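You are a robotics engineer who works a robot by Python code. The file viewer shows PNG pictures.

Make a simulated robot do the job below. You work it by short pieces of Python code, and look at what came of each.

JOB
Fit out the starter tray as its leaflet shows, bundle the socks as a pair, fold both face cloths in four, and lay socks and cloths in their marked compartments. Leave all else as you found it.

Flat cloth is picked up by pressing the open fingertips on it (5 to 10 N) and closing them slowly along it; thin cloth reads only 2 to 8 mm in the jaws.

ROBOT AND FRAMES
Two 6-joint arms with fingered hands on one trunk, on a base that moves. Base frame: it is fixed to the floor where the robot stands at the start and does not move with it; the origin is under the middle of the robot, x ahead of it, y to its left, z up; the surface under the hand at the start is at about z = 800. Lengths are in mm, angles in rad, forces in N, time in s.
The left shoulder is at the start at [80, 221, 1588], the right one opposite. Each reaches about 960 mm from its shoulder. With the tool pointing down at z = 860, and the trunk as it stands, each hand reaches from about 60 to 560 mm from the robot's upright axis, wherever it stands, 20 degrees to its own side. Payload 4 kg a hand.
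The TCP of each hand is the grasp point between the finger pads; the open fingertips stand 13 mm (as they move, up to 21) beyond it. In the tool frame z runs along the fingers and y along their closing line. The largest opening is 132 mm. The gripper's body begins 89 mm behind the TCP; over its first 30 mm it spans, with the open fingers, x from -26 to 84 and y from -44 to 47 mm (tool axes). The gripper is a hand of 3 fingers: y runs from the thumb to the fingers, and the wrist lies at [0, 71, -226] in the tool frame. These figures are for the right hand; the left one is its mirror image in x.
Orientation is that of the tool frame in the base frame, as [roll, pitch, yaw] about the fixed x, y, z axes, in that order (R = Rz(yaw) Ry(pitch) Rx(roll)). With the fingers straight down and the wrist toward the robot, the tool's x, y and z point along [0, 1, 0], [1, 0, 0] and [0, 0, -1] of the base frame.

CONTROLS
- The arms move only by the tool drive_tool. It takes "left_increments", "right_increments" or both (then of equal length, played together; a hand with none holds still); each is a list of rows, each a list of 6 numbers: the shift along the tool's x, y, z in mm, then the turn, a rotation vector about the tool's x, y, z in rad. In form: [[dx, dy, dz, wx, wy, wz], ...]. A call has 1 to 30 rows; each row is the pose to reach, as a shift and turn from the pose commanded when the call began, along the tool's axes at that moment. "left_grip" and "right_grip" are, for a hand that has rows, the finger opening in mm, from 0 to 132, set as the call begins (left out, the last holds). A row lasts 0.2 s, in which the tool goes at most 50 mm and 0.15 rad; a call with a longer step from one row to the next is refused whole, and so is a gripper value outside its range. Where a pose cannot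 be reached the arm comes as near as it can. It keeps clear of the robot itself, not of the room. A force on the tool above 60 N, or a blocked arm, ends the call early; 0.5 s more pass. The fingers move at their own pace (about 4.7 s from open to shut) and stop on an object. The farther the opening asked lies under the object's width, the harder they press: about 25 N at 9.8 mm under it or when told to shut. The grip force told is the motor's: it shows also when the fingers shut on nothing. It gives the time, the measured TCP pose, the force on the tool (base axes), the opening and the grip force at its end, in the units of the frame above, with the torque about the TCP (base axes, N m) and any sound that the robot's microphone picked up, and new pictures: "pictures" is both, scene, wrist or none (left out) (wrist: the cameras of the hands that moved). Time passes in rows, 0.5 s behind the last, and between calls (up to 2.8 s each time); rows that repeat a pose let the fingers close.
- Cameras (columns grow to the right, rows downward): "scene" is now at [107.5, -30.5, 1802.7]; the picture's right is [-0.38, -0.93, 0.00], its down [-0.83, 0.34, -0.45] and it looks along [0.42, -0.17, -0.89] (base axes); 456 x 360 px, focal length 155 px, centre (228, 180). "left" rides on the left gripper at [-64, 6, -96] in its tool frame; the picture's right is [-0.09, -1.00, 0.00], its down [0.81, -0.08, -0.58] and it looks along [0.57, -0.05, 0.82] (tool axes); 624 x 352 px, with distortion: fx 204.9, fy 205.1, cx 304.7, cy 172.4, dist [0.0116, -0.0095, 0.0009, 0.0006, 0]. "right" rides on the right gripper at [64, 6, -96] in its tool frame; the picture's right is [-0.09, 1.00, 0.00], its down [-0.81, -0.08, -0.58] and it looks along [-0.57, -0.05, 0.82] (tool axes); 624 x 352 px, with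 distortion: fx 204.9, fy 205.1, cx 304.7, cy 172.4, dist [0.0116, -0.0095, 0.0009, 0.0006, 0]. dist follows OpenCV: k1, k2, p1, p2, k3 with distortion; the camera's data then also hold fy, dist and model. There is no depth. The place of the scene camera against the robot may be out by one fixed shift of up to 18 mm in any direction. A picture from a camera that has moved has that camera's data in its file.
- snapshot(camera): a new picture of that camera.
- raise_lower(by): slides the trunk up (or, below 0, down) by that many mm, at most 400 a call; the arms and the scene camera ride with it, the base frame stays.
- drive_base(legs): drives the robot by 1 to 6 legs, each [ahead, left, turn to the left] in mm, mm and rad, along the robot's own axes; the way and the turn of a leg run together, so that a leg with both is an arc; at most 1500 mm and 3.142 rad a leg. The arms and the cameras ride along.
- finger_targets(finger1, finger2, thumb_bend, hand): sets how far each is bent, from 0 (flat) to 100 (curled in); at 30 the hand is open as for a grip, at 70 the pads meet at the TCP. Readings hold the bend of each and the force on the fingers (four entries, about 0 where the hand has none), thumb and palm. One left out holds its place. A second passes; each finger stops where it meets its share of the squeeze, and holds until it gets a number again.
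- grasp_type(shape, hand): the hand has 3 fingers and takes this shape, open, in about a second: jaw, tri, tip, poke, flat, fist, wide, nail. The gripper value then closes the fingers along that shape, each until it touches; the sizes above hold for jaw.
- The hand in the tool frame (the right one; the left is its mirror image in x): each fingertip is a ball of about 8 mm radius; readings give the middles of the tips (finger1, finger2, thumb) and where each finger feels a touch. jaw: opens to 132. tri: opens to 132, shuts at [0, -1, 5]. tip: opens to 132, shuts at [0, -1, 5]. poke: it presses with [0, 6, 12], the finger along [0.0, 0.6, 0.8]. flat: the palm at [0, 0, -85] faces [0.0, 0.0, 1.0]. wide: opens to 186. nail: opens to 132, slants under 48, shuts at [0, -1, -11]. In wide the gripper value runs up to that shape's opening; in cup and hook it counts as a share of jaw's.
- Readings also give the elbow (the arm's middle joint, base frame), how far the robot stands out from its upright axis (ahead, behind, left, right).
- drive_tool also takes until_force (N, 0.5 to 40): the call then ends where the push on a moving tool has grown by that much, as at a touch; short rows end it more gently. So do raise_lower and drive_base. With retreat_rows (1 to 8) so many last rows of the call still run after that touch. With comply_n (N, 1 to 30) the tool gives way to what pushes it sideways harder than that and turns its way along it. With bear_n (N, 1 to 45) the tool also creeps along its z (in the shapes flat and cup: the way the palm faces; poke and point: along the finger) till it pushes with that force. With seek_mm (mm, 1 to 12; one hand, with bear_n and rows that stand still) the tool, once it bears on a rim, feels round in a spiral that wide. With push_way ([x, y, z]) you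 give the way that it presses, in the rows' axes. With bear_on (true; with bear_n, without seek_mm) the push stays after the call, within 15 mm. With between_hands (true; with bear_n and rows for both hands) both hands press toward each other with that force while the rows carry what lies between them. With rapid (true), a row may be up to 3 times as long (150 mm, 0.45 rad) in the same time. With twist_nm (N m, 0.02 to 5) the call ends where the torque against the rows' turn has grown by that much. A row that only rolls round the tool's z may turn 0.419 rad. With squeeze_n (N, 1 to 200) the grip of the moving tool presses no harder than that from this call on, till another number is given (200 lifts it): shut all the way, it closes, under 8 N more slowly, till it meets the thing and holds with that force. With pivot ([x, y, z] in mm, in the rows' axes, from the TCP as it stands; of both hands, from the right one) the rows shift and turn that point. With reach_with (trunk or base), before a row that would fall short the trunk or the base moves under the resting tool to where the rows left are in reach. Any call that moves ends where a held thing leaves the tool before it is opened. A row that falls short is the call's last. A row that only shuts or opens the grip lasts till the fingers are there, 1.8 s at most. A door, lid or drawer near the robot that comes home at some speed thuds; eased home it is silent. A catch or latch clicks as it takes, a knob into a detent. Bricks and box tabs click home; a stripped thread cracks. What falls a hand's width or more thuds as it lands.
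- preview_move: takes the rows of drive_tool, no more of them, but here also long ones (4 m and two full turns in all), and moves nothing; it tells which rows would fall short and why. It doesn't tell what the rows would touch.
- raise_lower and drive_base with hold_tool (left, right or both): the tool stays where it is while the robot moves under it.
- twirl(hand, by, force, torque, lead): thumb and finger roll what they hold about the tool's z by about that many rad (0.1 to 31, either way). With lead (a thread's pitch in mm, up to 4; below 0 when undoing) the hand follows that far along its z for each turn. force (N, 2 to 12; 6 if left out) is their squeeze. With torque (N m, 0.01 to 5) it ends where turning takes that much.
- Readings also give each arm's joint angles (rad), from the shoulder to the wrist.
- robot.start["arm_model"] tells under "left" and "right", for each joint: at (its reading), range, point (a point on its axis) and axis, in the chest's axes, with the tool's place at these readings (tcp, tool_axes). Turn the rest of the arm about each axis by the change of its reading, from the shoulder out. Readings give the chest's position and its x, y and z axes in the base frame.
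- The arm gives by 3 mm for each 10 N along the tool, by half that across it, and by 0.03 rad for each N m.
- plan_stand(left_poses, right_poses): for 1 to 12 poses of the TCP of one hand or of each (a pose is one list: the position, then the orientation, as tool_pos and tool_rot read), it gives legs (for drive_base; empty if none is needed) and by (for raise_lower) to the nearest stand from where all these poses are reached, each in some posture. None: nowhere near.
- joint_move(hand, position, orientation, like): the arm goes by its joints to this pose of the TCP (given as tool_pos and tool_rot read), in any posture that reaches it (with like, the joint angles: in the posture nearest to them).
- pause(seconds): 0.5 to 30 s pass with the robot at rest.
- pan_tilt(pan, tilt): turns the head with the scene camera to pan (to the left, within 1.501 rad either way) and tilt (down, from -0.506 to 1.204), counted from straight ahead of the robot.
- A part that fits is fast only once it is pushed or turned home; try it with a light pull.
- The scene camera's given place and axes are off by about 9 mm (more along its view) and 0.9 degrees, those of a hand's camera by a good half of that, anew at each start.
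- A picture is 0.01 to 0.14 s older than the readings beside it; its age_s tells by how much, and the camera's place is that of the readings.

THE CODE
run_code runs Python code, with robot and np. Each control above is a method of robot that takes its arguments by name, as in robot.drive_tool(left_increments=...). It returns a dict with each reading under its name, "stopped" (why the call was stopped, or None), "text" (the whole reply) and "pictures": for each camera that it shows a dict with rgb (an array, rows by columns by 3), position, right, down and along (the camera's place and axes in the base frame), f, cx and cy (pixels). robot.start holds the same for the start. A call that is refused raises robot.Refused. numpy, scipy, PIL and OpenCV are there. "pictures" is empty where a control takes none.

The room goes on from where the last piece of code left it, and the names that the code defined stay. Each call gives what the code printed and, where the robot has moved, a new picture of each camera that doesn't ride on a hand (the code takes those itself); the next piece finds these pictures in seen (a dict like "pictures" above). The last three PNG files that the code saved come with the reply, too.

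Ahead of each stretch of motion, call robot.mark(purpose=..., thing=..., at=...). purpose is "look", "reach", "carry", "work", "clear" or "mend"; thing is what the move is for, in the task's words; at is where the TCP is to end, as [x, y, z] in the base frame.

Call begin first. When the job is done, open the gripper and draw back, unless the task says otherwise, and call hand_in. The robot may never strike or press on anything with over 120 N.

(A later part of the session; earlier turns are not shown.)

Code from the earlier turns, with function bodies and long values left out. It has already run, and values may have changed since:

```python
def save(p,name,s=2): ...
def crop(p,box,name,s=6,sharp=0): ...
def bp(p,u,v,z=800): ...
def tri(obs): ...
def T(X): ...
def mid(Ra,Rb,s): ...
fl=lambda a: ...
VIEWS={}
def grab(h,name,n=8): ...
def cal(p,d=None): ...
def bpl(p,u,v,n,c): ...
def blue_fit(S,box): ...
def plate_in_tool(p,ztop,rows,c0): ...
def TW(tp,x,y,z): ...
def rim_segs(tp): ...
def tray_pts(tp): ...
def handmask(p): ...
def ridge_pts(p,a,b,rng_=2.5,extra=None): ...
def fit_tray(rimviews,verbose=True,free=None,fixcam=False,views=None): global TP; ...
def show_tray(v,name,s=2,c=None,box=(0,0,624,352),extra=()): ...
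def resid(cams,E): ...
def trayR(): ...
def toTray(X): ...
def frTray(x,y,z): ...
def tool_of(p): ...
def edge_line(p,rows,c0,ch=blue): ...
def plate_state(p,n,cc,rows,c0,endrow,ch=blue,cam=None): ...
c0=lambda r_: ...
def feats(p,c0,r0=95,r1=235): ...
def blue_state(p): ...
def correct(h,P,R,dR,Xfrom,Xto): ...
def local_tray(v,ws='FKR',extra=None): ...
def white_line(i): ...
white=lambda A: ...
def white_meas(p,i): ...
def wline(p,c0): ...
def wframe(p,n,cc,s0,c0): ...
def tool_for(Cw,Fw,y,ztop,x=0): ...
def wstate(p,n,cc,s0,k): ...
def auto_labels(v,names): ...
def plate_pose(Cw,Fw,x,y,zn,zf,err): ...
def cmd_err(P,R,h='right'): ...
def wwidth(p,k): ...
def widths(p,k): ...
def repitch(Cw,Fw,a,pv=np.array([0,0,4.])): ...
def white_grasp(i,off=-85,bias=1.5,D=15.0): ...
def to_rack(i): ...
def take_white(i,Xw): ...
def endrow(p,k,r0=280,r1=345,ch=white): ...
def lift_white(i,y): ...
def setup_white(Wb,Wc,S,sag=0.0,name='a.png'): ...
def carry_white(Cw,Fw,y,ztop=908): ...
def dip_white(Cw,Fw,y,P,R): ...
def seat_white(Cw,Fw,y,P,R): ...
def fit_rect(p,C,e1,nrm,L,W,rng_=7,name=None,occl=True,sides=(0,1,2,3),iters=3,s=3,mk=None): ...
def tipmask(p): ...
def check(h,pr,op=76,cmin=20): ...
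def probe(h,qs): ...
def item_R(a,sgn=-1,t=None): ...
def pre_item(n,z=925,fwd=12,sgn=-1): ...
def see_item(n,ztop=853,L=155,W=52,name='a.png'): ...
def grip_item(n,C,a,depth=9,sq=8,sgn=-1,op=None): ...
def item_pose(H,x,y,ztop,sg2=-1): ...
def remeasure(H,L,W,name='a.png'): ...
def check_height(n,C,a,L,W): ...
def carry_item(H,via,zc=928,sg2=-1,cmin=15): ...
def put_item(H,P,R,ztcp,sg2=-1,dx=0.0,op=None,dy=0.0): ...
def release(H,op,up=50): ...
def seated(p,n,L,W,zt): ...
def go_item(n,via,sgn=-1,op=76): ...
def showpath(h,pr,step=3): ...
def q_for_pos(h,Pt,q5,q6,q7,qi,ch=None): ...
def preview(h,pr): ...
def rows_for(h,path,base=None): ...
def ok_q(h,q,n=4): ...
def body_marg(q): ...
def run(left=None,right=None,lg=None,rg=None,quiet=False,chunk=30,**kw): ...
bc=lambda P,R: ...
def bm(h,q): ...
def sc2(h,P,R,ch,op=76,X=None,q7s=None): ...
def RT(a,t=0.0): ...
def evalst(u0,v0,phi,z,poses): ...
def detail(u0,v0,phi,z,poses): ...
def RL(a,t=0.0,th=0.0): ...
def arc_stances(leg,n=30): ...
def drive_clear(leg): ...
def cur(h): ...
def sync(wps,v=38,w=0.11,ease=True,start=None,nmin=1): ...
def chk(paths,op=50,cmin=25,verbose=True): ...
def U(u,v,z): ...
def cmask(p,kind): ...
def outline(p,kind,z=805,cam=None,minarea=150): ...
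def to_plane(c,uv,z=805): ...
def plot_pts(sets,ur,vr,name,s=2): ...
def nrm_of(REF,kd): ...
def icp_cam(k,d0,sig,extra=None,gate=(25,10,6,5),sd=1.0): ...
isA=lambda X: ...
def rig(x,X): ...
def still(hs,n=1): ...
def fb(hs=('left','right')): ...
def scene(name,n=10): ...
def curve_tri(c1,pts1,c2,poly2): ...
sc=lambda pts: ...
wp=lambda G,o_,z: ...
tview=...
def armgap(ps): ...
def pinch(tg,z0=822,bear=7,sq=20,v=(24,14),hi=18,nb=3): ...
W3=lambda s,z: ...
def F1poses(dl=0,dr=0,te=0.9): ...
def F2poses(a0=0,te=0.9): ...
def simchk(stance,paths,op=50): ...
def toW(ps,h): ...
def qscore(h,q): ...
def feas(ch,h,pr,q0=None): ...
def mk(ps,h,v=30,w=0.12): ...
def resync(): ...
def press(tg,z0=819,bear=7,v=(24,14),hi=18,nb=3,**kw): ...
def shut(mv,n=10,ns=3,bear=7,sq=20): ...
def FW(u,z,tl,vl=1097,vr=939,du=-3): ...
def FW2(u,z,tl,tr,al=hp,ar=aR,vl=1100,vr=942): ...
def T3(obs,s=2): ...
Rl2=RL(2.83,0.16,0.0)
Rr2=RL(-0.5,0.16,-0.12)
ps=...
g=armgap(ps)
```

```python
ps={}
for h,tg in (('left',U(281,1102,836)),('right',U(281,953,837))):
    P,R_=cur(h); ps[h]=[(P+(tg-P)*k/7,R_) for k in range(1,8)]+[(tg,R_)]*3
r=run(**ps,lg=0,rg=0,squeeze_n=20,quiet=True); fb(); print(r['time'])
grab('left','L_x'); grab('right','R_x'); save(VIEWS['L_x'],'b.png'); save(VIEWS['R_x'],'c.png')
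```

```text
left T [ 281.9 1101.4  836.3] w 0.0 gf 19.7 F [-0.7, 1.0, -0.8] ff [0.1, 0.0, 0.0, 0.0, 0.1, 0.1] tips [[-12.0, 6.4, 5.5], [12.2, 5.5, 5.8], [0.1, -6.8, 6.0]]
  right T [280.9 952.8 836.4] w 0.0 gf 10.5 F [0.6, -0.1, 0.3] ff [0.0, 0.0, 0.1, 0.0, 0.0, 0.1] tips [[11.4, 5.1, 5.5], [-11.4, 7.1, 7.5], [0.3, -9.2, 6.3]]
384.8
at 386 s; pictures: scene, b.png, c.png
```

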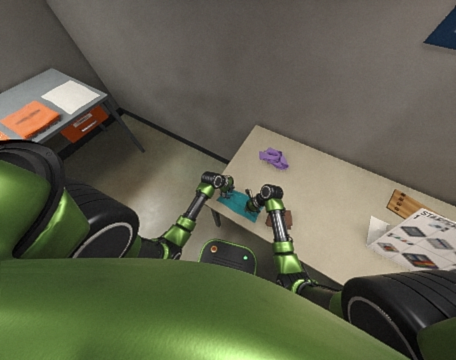

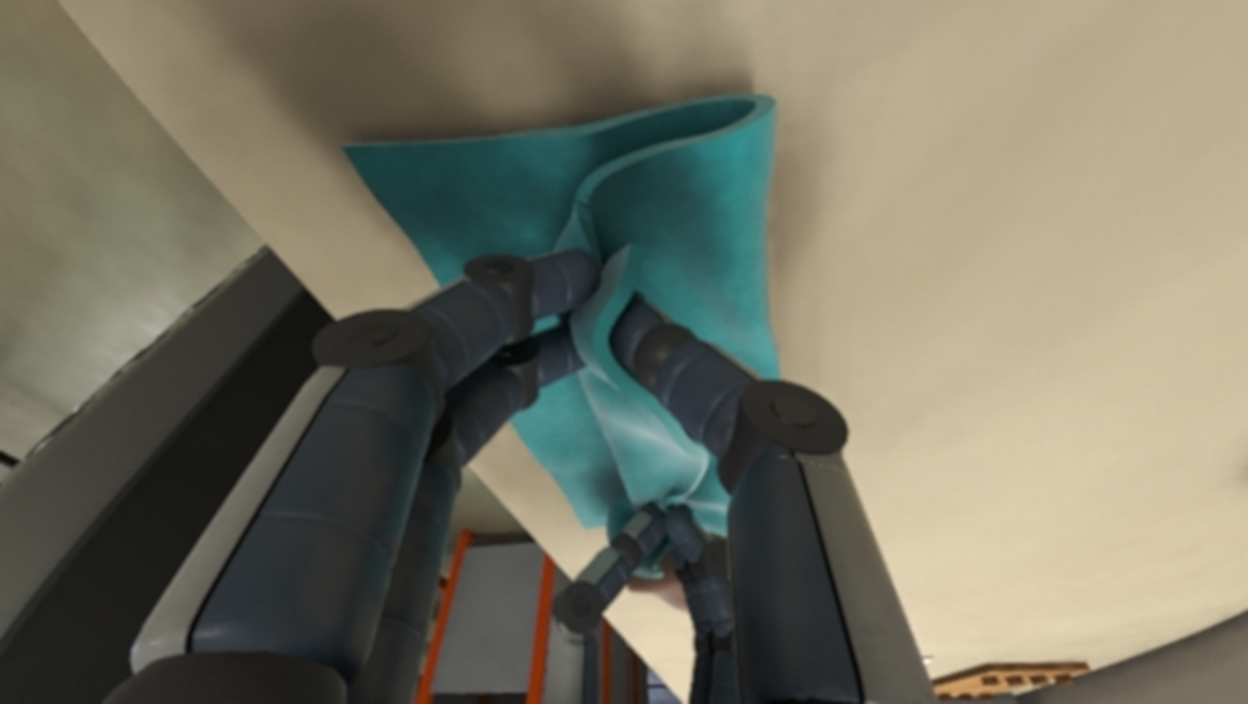

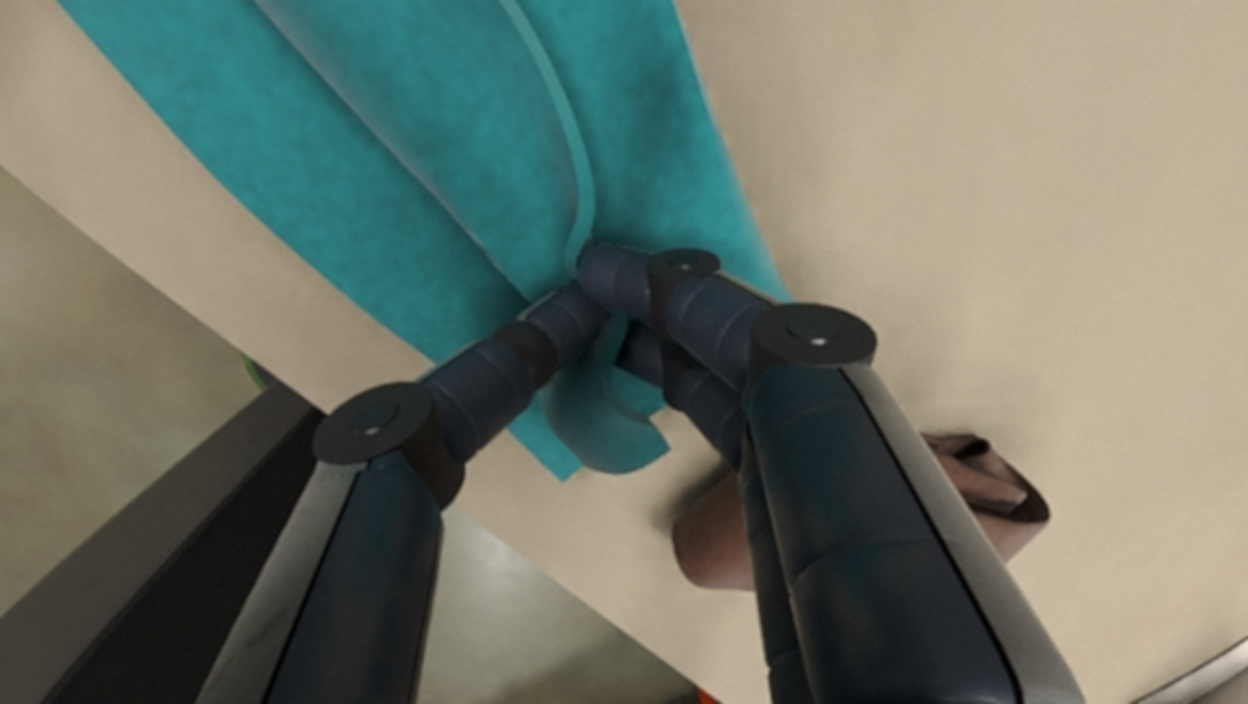

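```python
resync()
robot.mark(purpose='work',thing='teal face cloth: first fold',at=fl(U(243,950,828)))
def FW3(u,z,th,vl,vr,al=2.83,ar=-0.5,du=-6): return (U(u,vl,z),RL(al,0.16,th)),(U(u+du,vr,z+2),RL(ar,0.16,-th-0.08))
W_=[FW3(296,868,0.15,1113,951,2.8),FW3(334,906,0.32,1126,948,2.75,-0.45),FW3(296,874,0.55,1128,948,2.75,-0.4),FW3(256,838,0.72,1128,948,2.75,-0.35)]
ps=sync({'left':[w_[0] for w_ in W_],'right':[w_[1] for w_ in W_]},v=[18,20,20,16],w=0.07); g=armgap(ps); print(g)
if chk(ps,op=10) and g.min()>15: r=run(**ps,quiet=True); fb()
grab('left','L_x'); grab('right','R_x'); scene('S_x'); tview(['S_x','L_x','R_x'],(180,420),(850,1190),'a.png',s=1.8,z=812); save(VIEWS['L_x'],'b.png'); save(VIEWS['R_x'],'c.png')
```

```text
[53. 59. 65. 72. 76. 77. 77. 77. 77. 77. 76. 76. 76.]
left 13 rows {'clear': 748.92, 'marg': 0.34, 'jump': 0.17} end q [ 0.19 -0.42  0.    1.68  1.63 -0.88  1.45]
   body 0.16 q6min -1.02 q4min 1.68
right 13 rows {'clear': 514.88, 'marg': 0.18, 'jump': 0.08} end q [-0.89 -0.3   0.    1.85 -0.09 -1.39  1.54]
   body 0.55 q6min -1.83 q4min 1.8
  left T [ 255.7 1125.4  837.6] w 0.0 gf 19.8 F [2.8, -11.2, -1.2] ff [0.0, 0.0, 0.0, 0.0, 0.0, 0.1] tips [[-11.7, 7.0, 5.1], [11.5, 5.7, 5.4], [-0.1, -7.5, 6.6]]
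  right T [250.9 953.2 843. ] w 0.0 gf 20.1 F [-0.8, 10.8, 0.8] ff [0.0, 0.1, 0.0, 0.1, 0.0, 0.0] tips [[12.5, 3.3, 4.7], [-11.4, 7.1, 7.5], [0.2, -7.1, 5.1]]
at 389 s; pictures: scene, a.png, b.png, c.png
```

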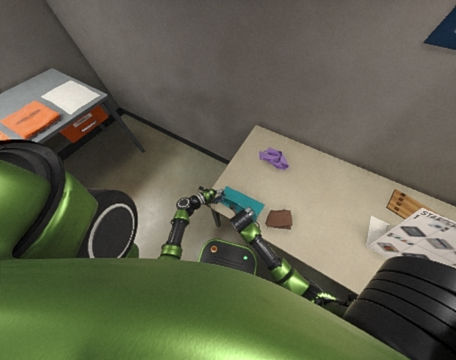

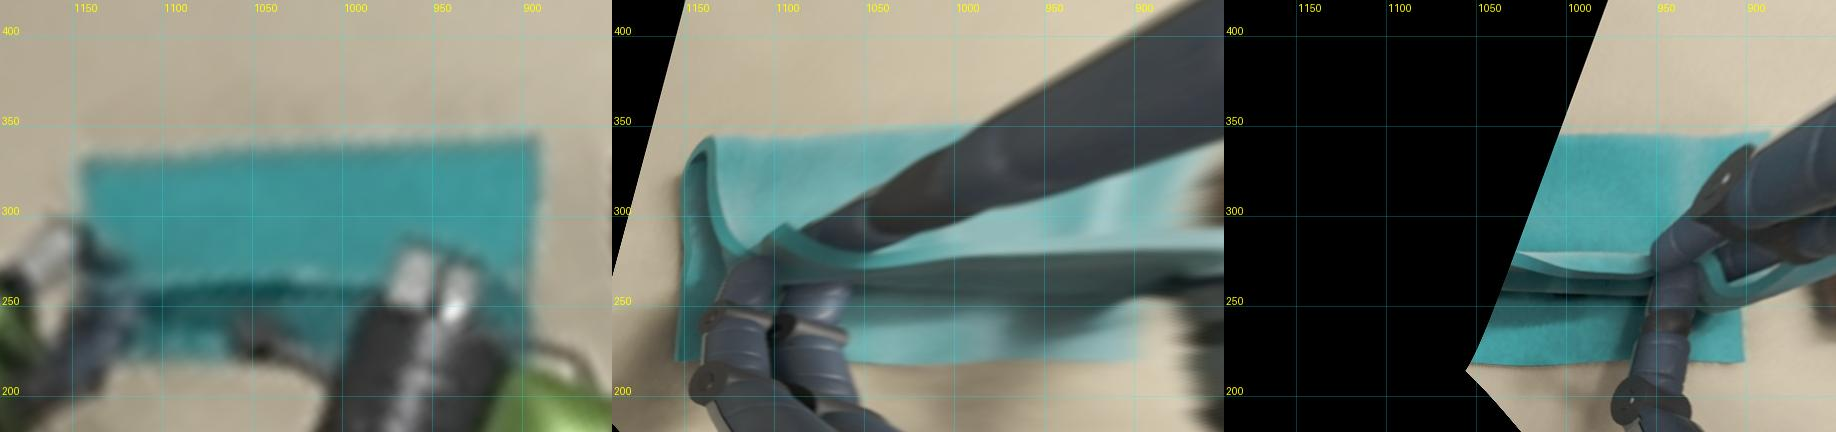

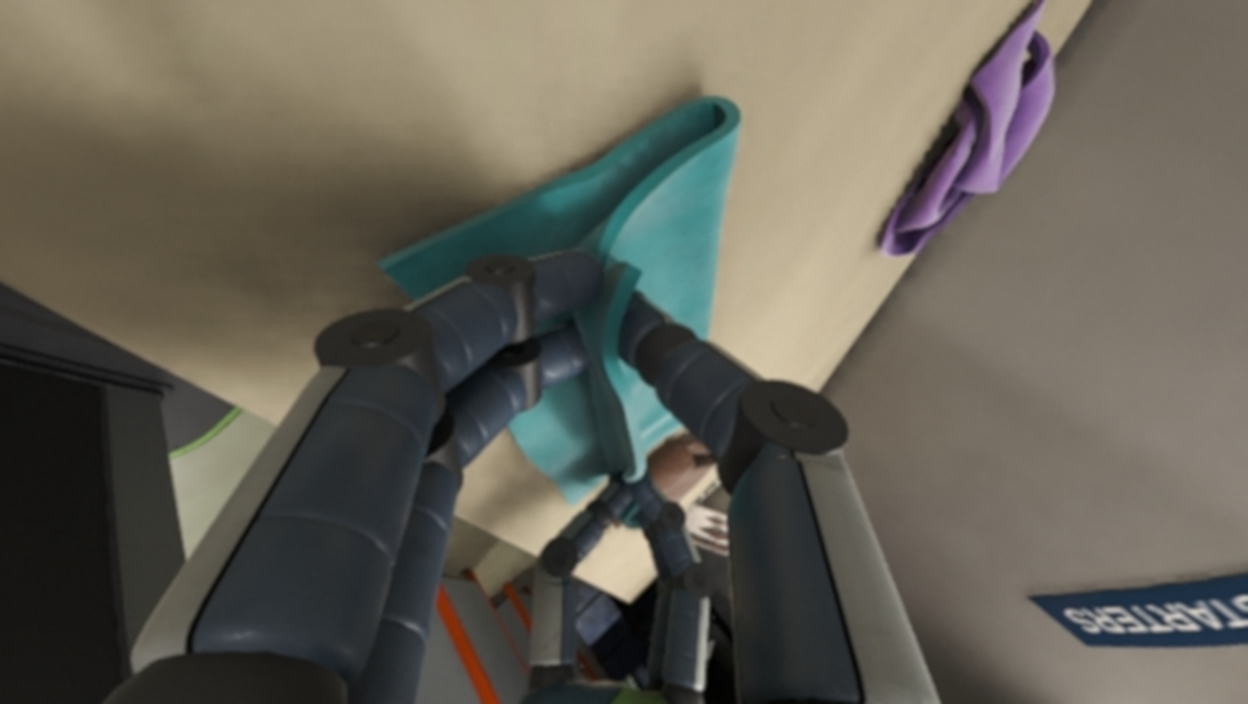

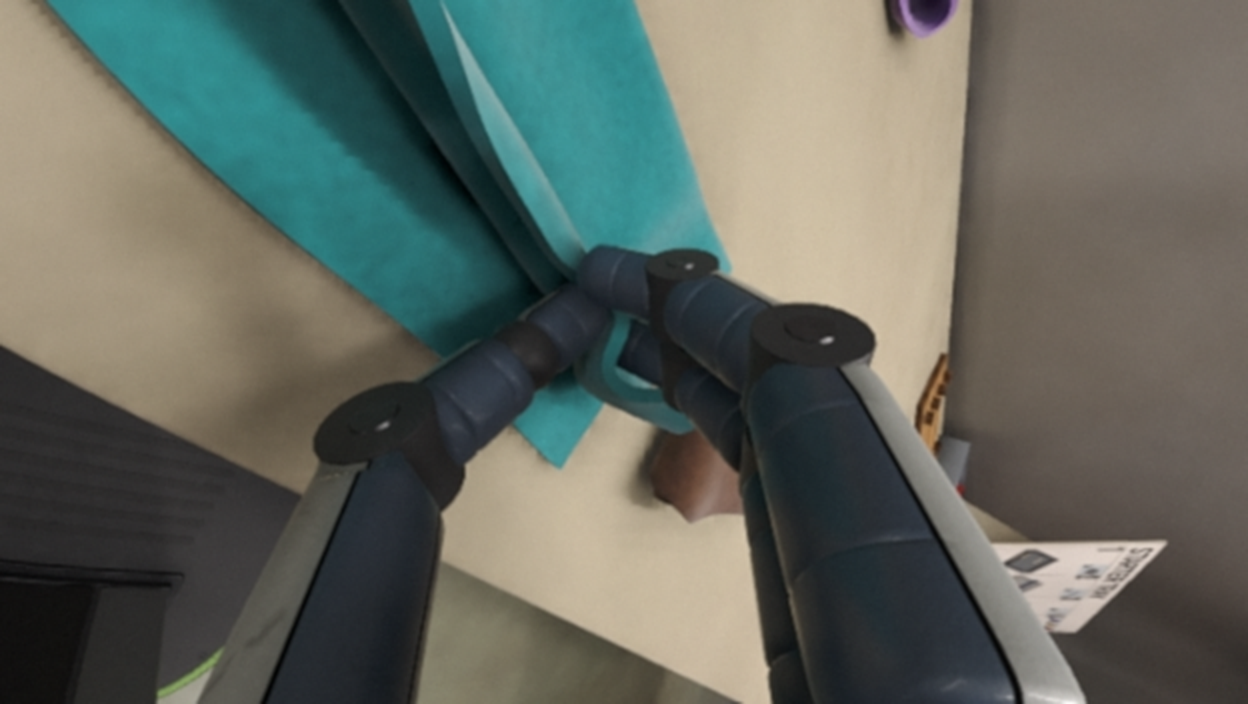

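```python
Wf=(U(252,1122,833),RL(2.75,0.16,0.75)),(U(238,954,833),RL(-0.35,0.16,-0.85))
ps=sync({'left':[Wf[0]],'right':[Wf[1]]},v=6,w=0.05)
Wg=(U(222,1124,862),RL(2.75,0.16,0.75)),(U(208,956,862),RL(-0.35,0.16,-0.85))
p2={h:[(w0[0]+(w1[0]-w0[0])*s,w0[1]) for s in (0.04,0.08,0.14,0.22,0.35,0.55,0.8,1.0)] for h,w0,w1 in zip(('left','right'),Wf,Wg)}
ok=chk({h:ps[h]+p2[h] for h in ps},op=24)
if ok:
    r=run(**ps,quiet=True); fb()
    robot.mark(purpose='clear',thing='teal face cloth',at=fl(Wg[1][0]))
    r=run(**p2,lg=24,rg=24,quiet=True); fb()
grab('left','L_x'); grab('right','R_x'); scene('S_x'); tview(['S_x','L_x','R_x'],(160,400),(850,1190),'a.png',s=1.8,z=812); save(VIEWS['L_x'],'b.png'); save(VIEWS['R_x'],'c.png')
```

```text
left 12 rows {'clear': 772.13, 'marg': 0.63, 'jump': 0.04} end q [ 0.28 -0.52  0.    1.79  1.63 -0.97  1.45]
   body -0.13 q6min -0.97 q4min 1.65
right 12 rows {'clear': 509.57, 'marg': 0.54, 'jump': 0.03} end q [-1.08 -0.31  0.    1.91 -0.17 -1.46  1.74]
   body 0.54 q6min -1.46 q4min 1.81
left hand would fall short: row 11, 12 (row 11: the arm would meet the robot's body; short by 10.0 mm and 0.0 rad; the last pose is in reach with the trunk moved by 100.0 mm; with reach_with the robot looks for a place from which the rows are in reach)
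left fingertips at the last pose, as now bent (base frame): [[-24.0, 1156.0, 852.0], [-25.0, 1132.0, 856.0], [-14.0, 1144.0, 863.0]]
right fingertips at the last pose, as now bent (base frame): [[6.0, 989.0, 863.0], [7.0, 964.0, 861.0], [-2.0, 979.0, 854.0]]
at 389 s; pictures: scene, a.png, b.png, c.png
```

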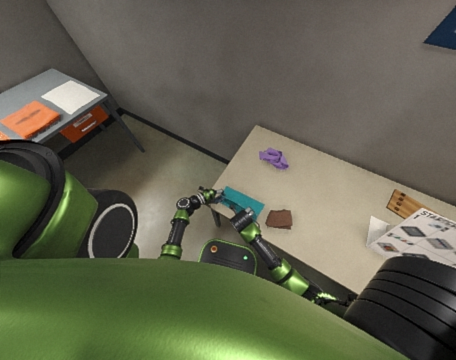

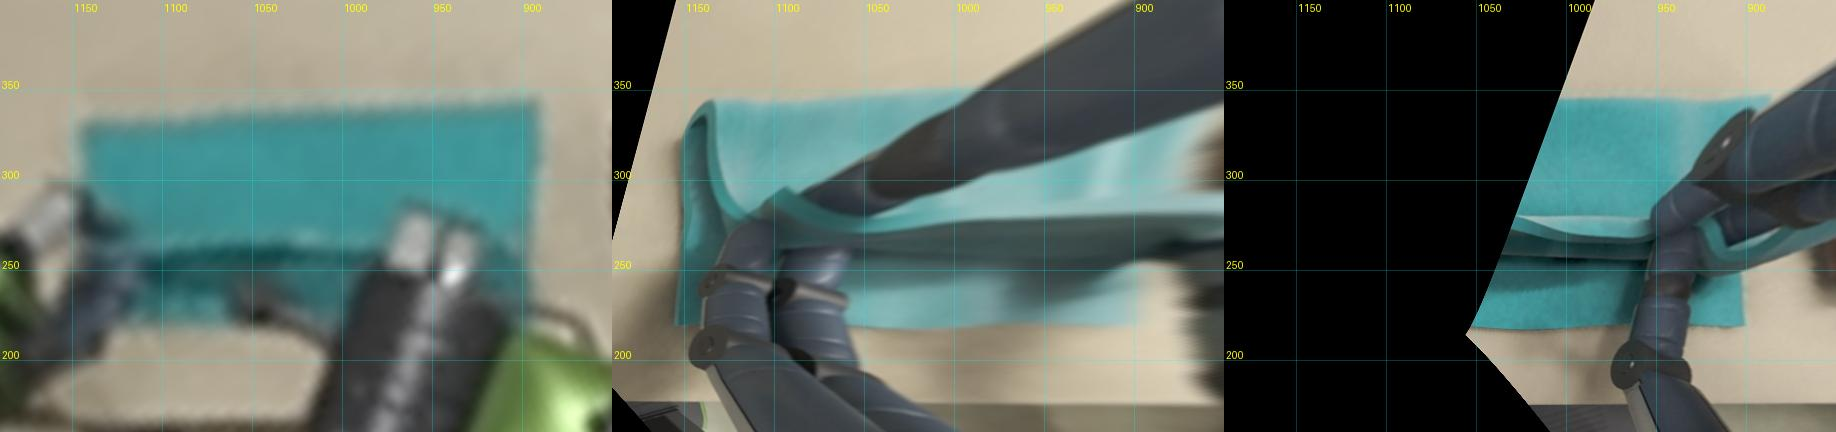

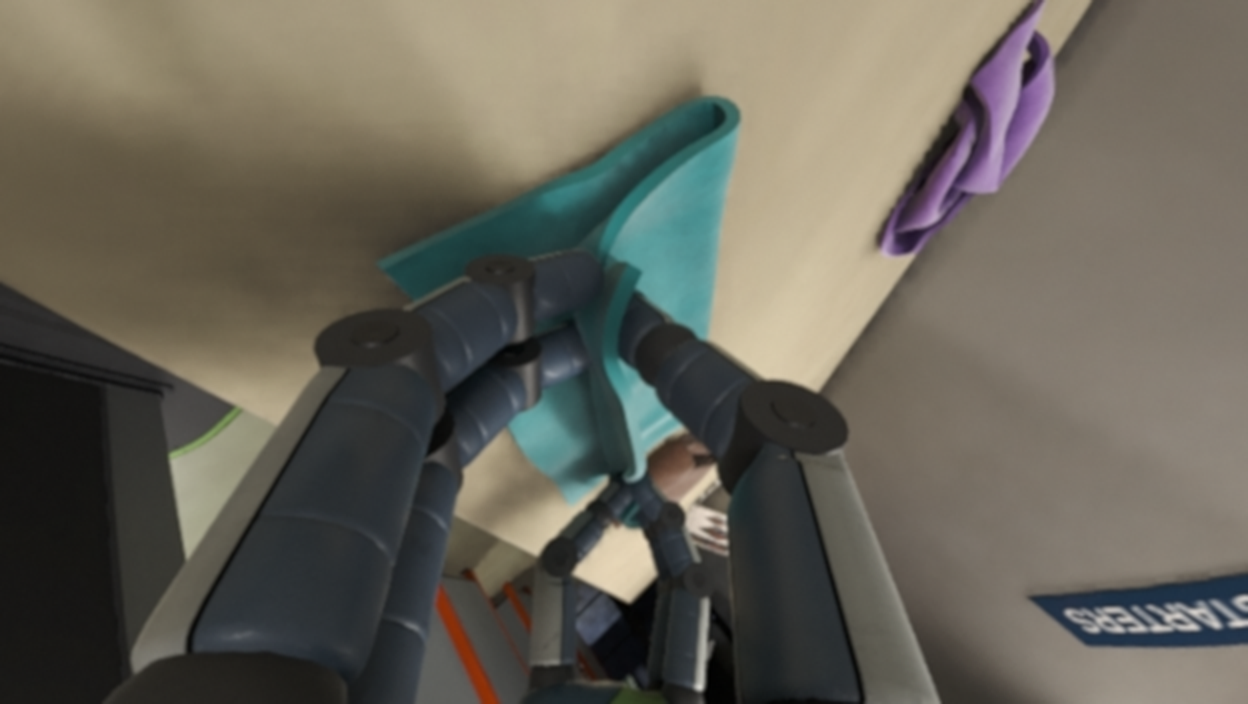

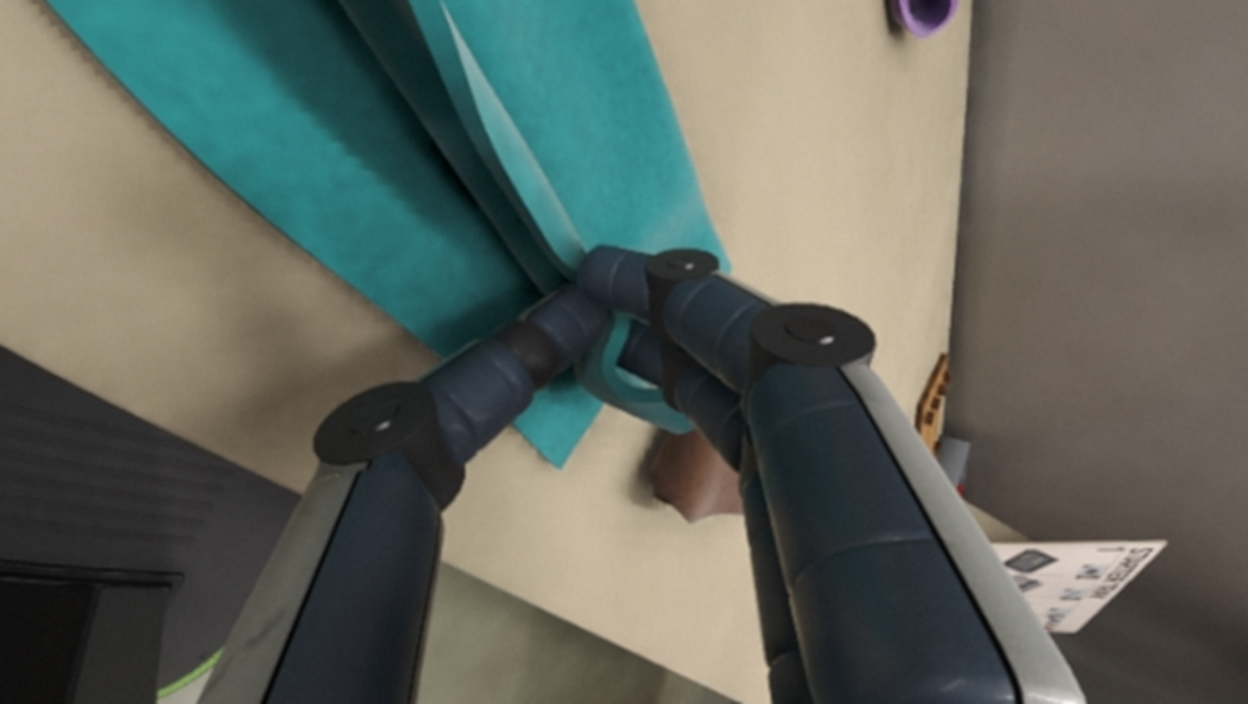

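```python
Wg=(U(222,1122,860),RL(2.7,0.1,0.45)),(U(208,956,862),RL(-0.35,0.16,-0.8))
p2={h:[(w0[0]+(w1[0]-w0[0])*s,mid(w0[1],w1[1],s)) for s in (0.04,0.08,0.14,0.22,0.35,0.55,0.8,1.0)] for h,w0,w1 in zip(('left','right'),Wf,Wg)}
ok=chk({h:ps[h]+p2[h] for h in ps},op=24)
if ok:
    r=run(**ps,quiet=True); fb()
    robot.mark(purpose='clear',thing='teal face cloth',at=fl(Wg[1][0]))
    r=run(**p2,lg=24,rg=24,quiet=True); fb()
grab('left','L_x'); grab('right','R_x'); scene('S_x'); tview(['S_x','L_x','R_x'],(160,400),(850,1190),'a.png',s=1.8,z=812); save(VIEWS['L_x'],'b.png'); save(VIEWS['R_x'],'c.png')
```

```text
left 12 rows {'clear': 772.13, 'marg': 0.63, 'jump': 0.15} end q [ 0.1  -0.49  0.    1.94  1.12 -0.89  1.88]
   body 0.16 q6min -0.89 q4min 1.65
right 12 rows {'clear': 511.56, 'marg': 0.54, 'jump': 0.03} end q [-1.04 -0.32  0.    1.93 -0.12 -1.46  1.69]
   body 0.53 q6min -1.46 q4min 1.81
  left T [ 252.1 1121.5  833.1] w 0.0 gf 20.1 F [0.4, -3.5, -0.9] ff [0.0, 0.0, 0.0, 0.0, 0.0, 0.0] tips [[-11.7, 7.0, 5.1], [11.5, 5.7, 5.4], [-0.1, -7.5, 6.6]]
  right T [238.3 955.8 835.3] w 0.0 gf 20.0 F [1.5, 3.9, 0.9] ff [0.0, 0.0, 0.0, 0.0, 0.0, 0.0] tips [[12.0, 3.2, 4.8], [-11.4, 7.1, 7.5], [0.2, -7.1, 5.1]]
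  left T [ 221.3 1121.6  859.7] w 24.2 gf 0.0 F [-0.1, 0.8, -0.5] ff [0.0, 0.0, 0.0, 0.0, 0.0, 0.0] tips [[-12.0, 20.2, 5.4], [12.8, 19.5, 4.9], [0.0, -20.3, 3.9]]
  right T [207.5 955.1 862.6] w 24.6 gf 0.1 F [2.4, -0.8, 0.5] ff [0.0, 0.1, 0.0, 0.1, 0.0, 0.1] tips [[11.7, 20.5, 4.3], [-12.1, 20.0, 5.7], [0.4, -21.1, 3.4]]
at 392 s; pictures: scene, a.png, b.png, c.png
```

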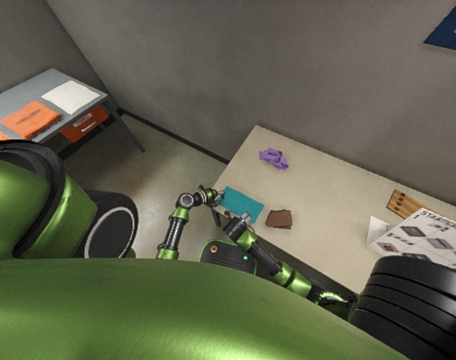

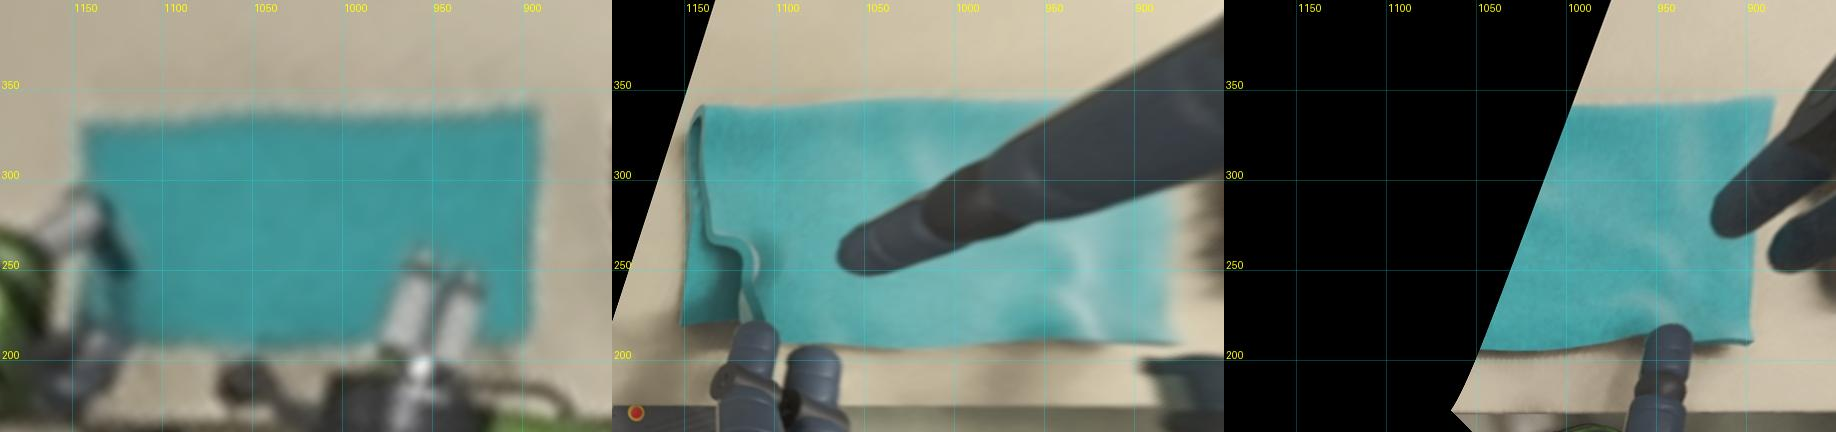

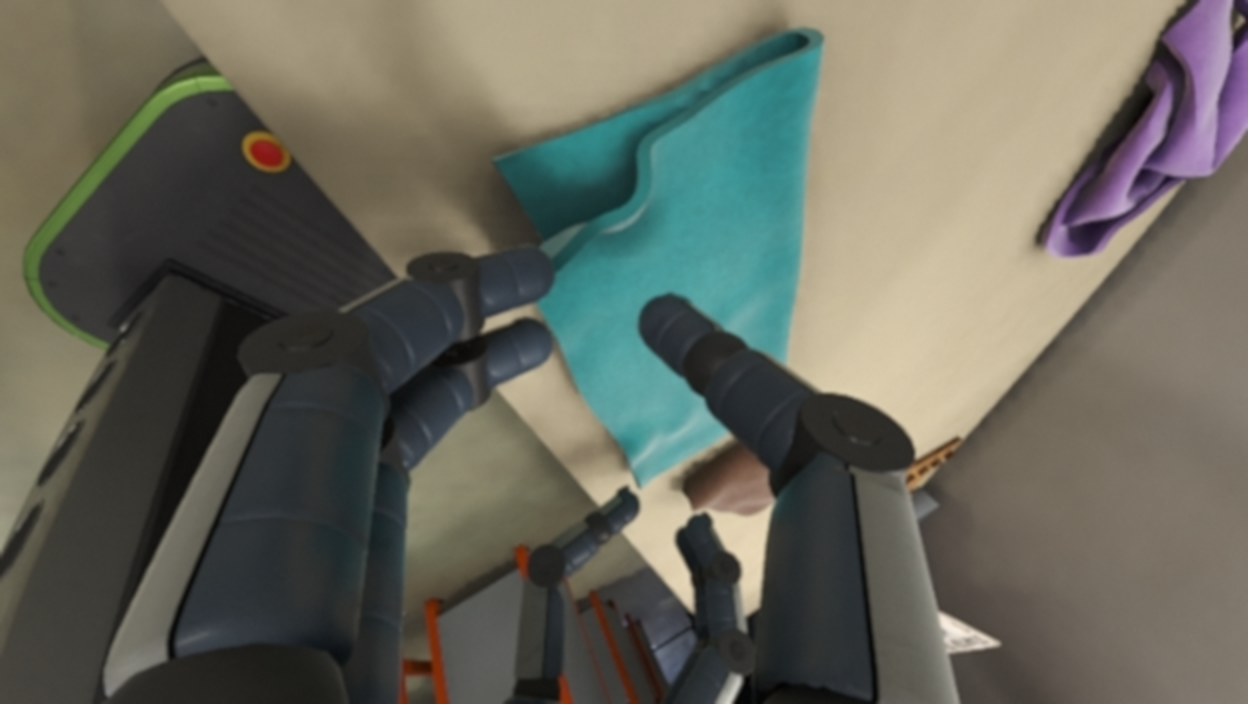

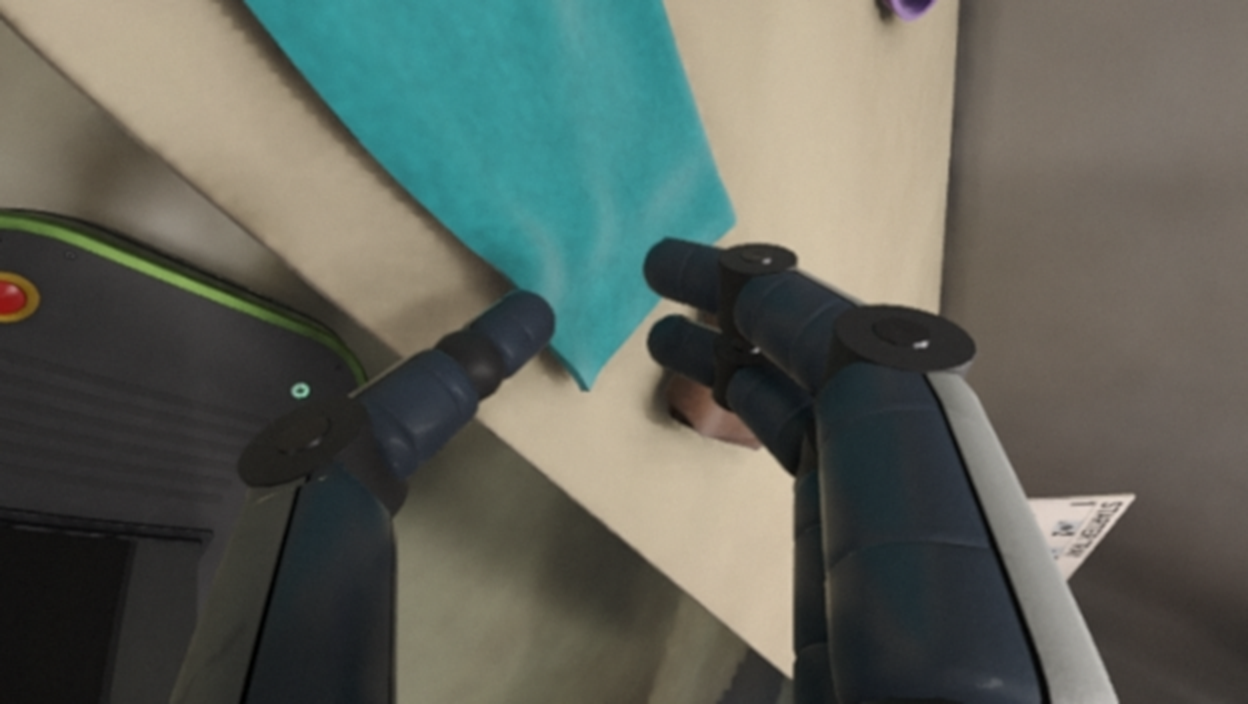

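```python
crop(VIEWS['L_x'],(230,40,370,180),'a.png',7); crop(scene('S_x',20),(195,170,275,230),'b.png',12)
c=cal(VIEWS['L_x']); print(T(c['position']).round())
for px in ((640,145),(645,185),(630,215),(590,232),(560,250),(545,243)):
    print(px,[T(bp(c,px[0]/2,px[1]/2,z)).round()[:2].tolist() for z in (812,822,832,842)])
```

```text
[ 210. 1203.  941.]
(640, 145) [[266.0, 1135.0], [262.0, 1141.0], [258.0, 1146.0], [253.0, 1151.0]]
(645, 185) [[265.0, 1121.0], [261.0, 1127.0], [257.0, 1134.0], [252.0, 1140.0]]
(630, 215) [[257.0, 1112.0], [253.0, 1119.0], [249.0, 1126.0], [246.0, 1134.0]]
(590, 232) [[240.0, 1114.0], [237.0, 1121.0], [235.0, 1128.0], [233.0, 1135.0]]
(560, 250) [[227.0, 1113.0], [225.0, 1120.0], [224.0, 1127.0], [223.0, 1134.0]]
(545, 243) [[223.0, 1119.0], [222.0, 1125.0], [221.0, 1132.0], [220.0, 1138.0]]
at 392 s; pictures: a.png, b.png
```

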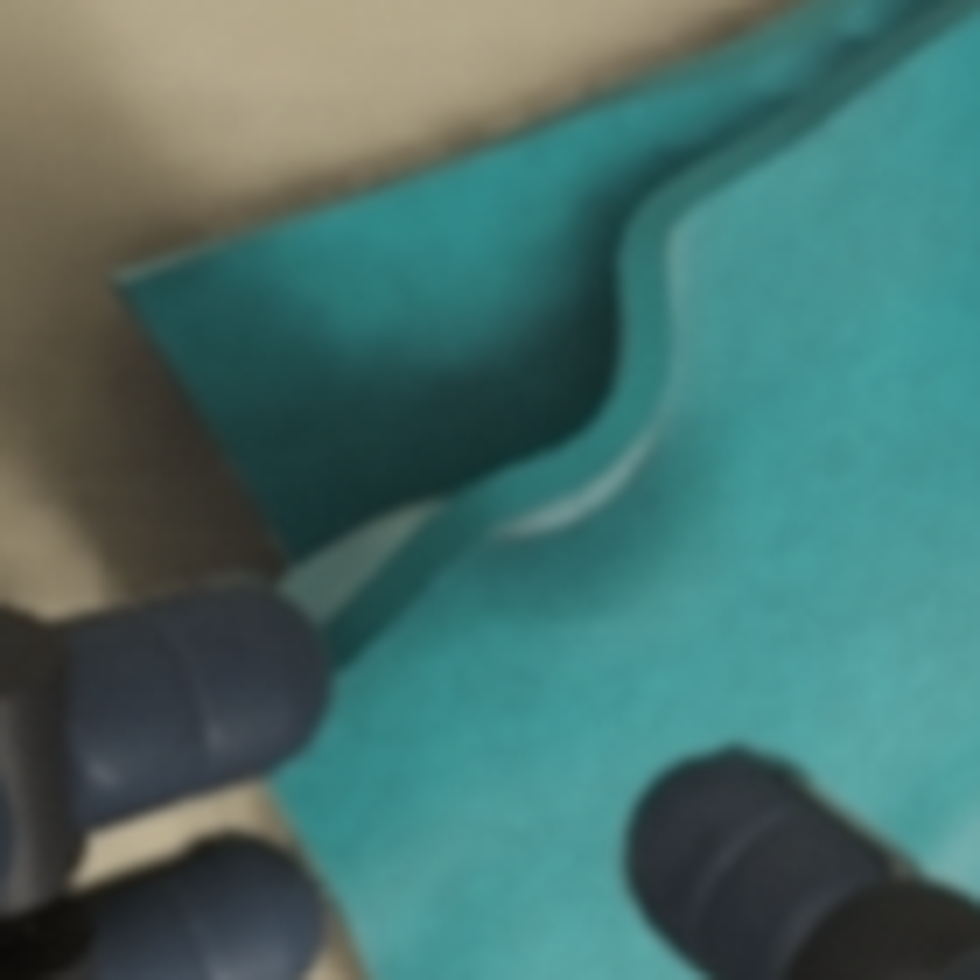

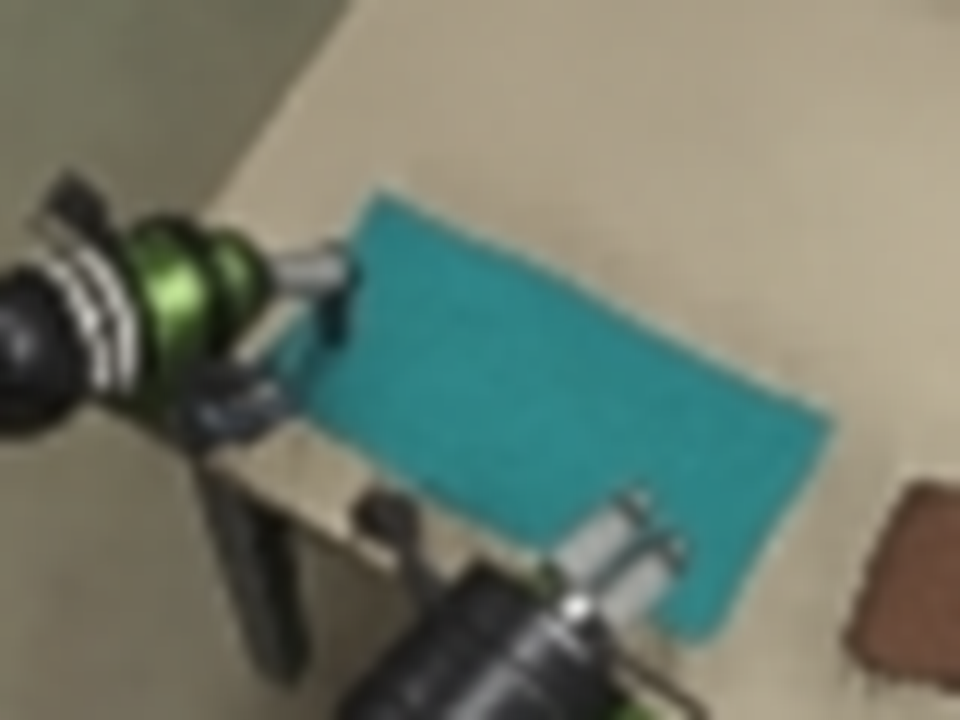

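```python
resync(); Rs=RL(2.7,0.0,0.05); Lc=cur('left'); Rc=cur('right')
pl=sync({'left':[(U(232,1098,854),mid(Lc[1],Rs,0.7)),(U(235,1093,833),Rs),(U(235,1120,829.5),Rs),(U(235,1162,828),Rs),(U(235,1215,870),RL(2.55,0,0)),(U(200,1345,900),RL(2.3,-0.1,0))]},v=[20,14,14,16,30,40],w=0.1)['left']
Rf=RL(-0.12,0.2,-0.1)
prr=sync({'right':[(U(240,960,885),mid(Rc[1],Rf,0.4)),(U(270,1100,875),Rf)]},v=28,w=0.09)['right']
prr=[Rc]*(len(pl)-len(prr)+1)+prr
ps={'left':pl,'right':prr}; g=armgap(ps); print(g)
if chk(ps,op=24) and g.min()>25:
    robot.mark(purpose='work',thing='teal face cloth: smooth the corner, then reach for the second fold',at=fl(U(272,1118,816)))
    r=run(**ps,quiet=True); fb()
    grab('left','L_x'); grab('right','R_x'); scene('S_x'); tview(['S_x','L_x','R_x'],(160,400),(850,1190),'a.png',s=1.8,z=811); save(VIEWS['L_x'],'b.png'); save(VIEWS['R_x'],'c.png')
```

```text
[ 47.  38.  32.  29.  27.  34.  47.  58.  70.  88. 104. 120. 131. 143. 158. 146. 132.]
left 16 rows {'clear': 734.82, 'marg': 0.27, 'jump': 0.21} end q [ 0.53 -0.1   0.    1.91  0.71 -1.73  1.59]
   body 0.22 q6min -1.73 q4min 1.87
right 17 rows {'clear': 511.24, 'marg': 0.16, 'jump': 0.15} end q [-0.59  0.16  0.    1.54  0.63 -1.85  1.06]
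   body 0.52 q6min -1.85 q4min 1.54
  left T [ 200.6 1345.7  899.8] w 24.2 gf 0.1 F [-0.4, -0.1, -0.7] ff [0.0, 0.0, 0.0, 0.0, 0.1, 0.0] tips [[-12.0, 20.2, 5.4], [12.8, 19.5, 4.9], [0.0, -20.3, 3.9]]
  right T [ 270.2 1100.1  874.4] w 24.6 gf 0.1 F [0.1, 0.1, 0.0] ff [0.1, 0.0, 0.1, 0.0, 0.1, 0.0] tips [[11.7, 20.5, 4.3], [-12.1, 20.0, 5.7], [0.4, -21.1, 3.4]]
at 397 s; pictures: scene, a.png, b.png, c.png
```

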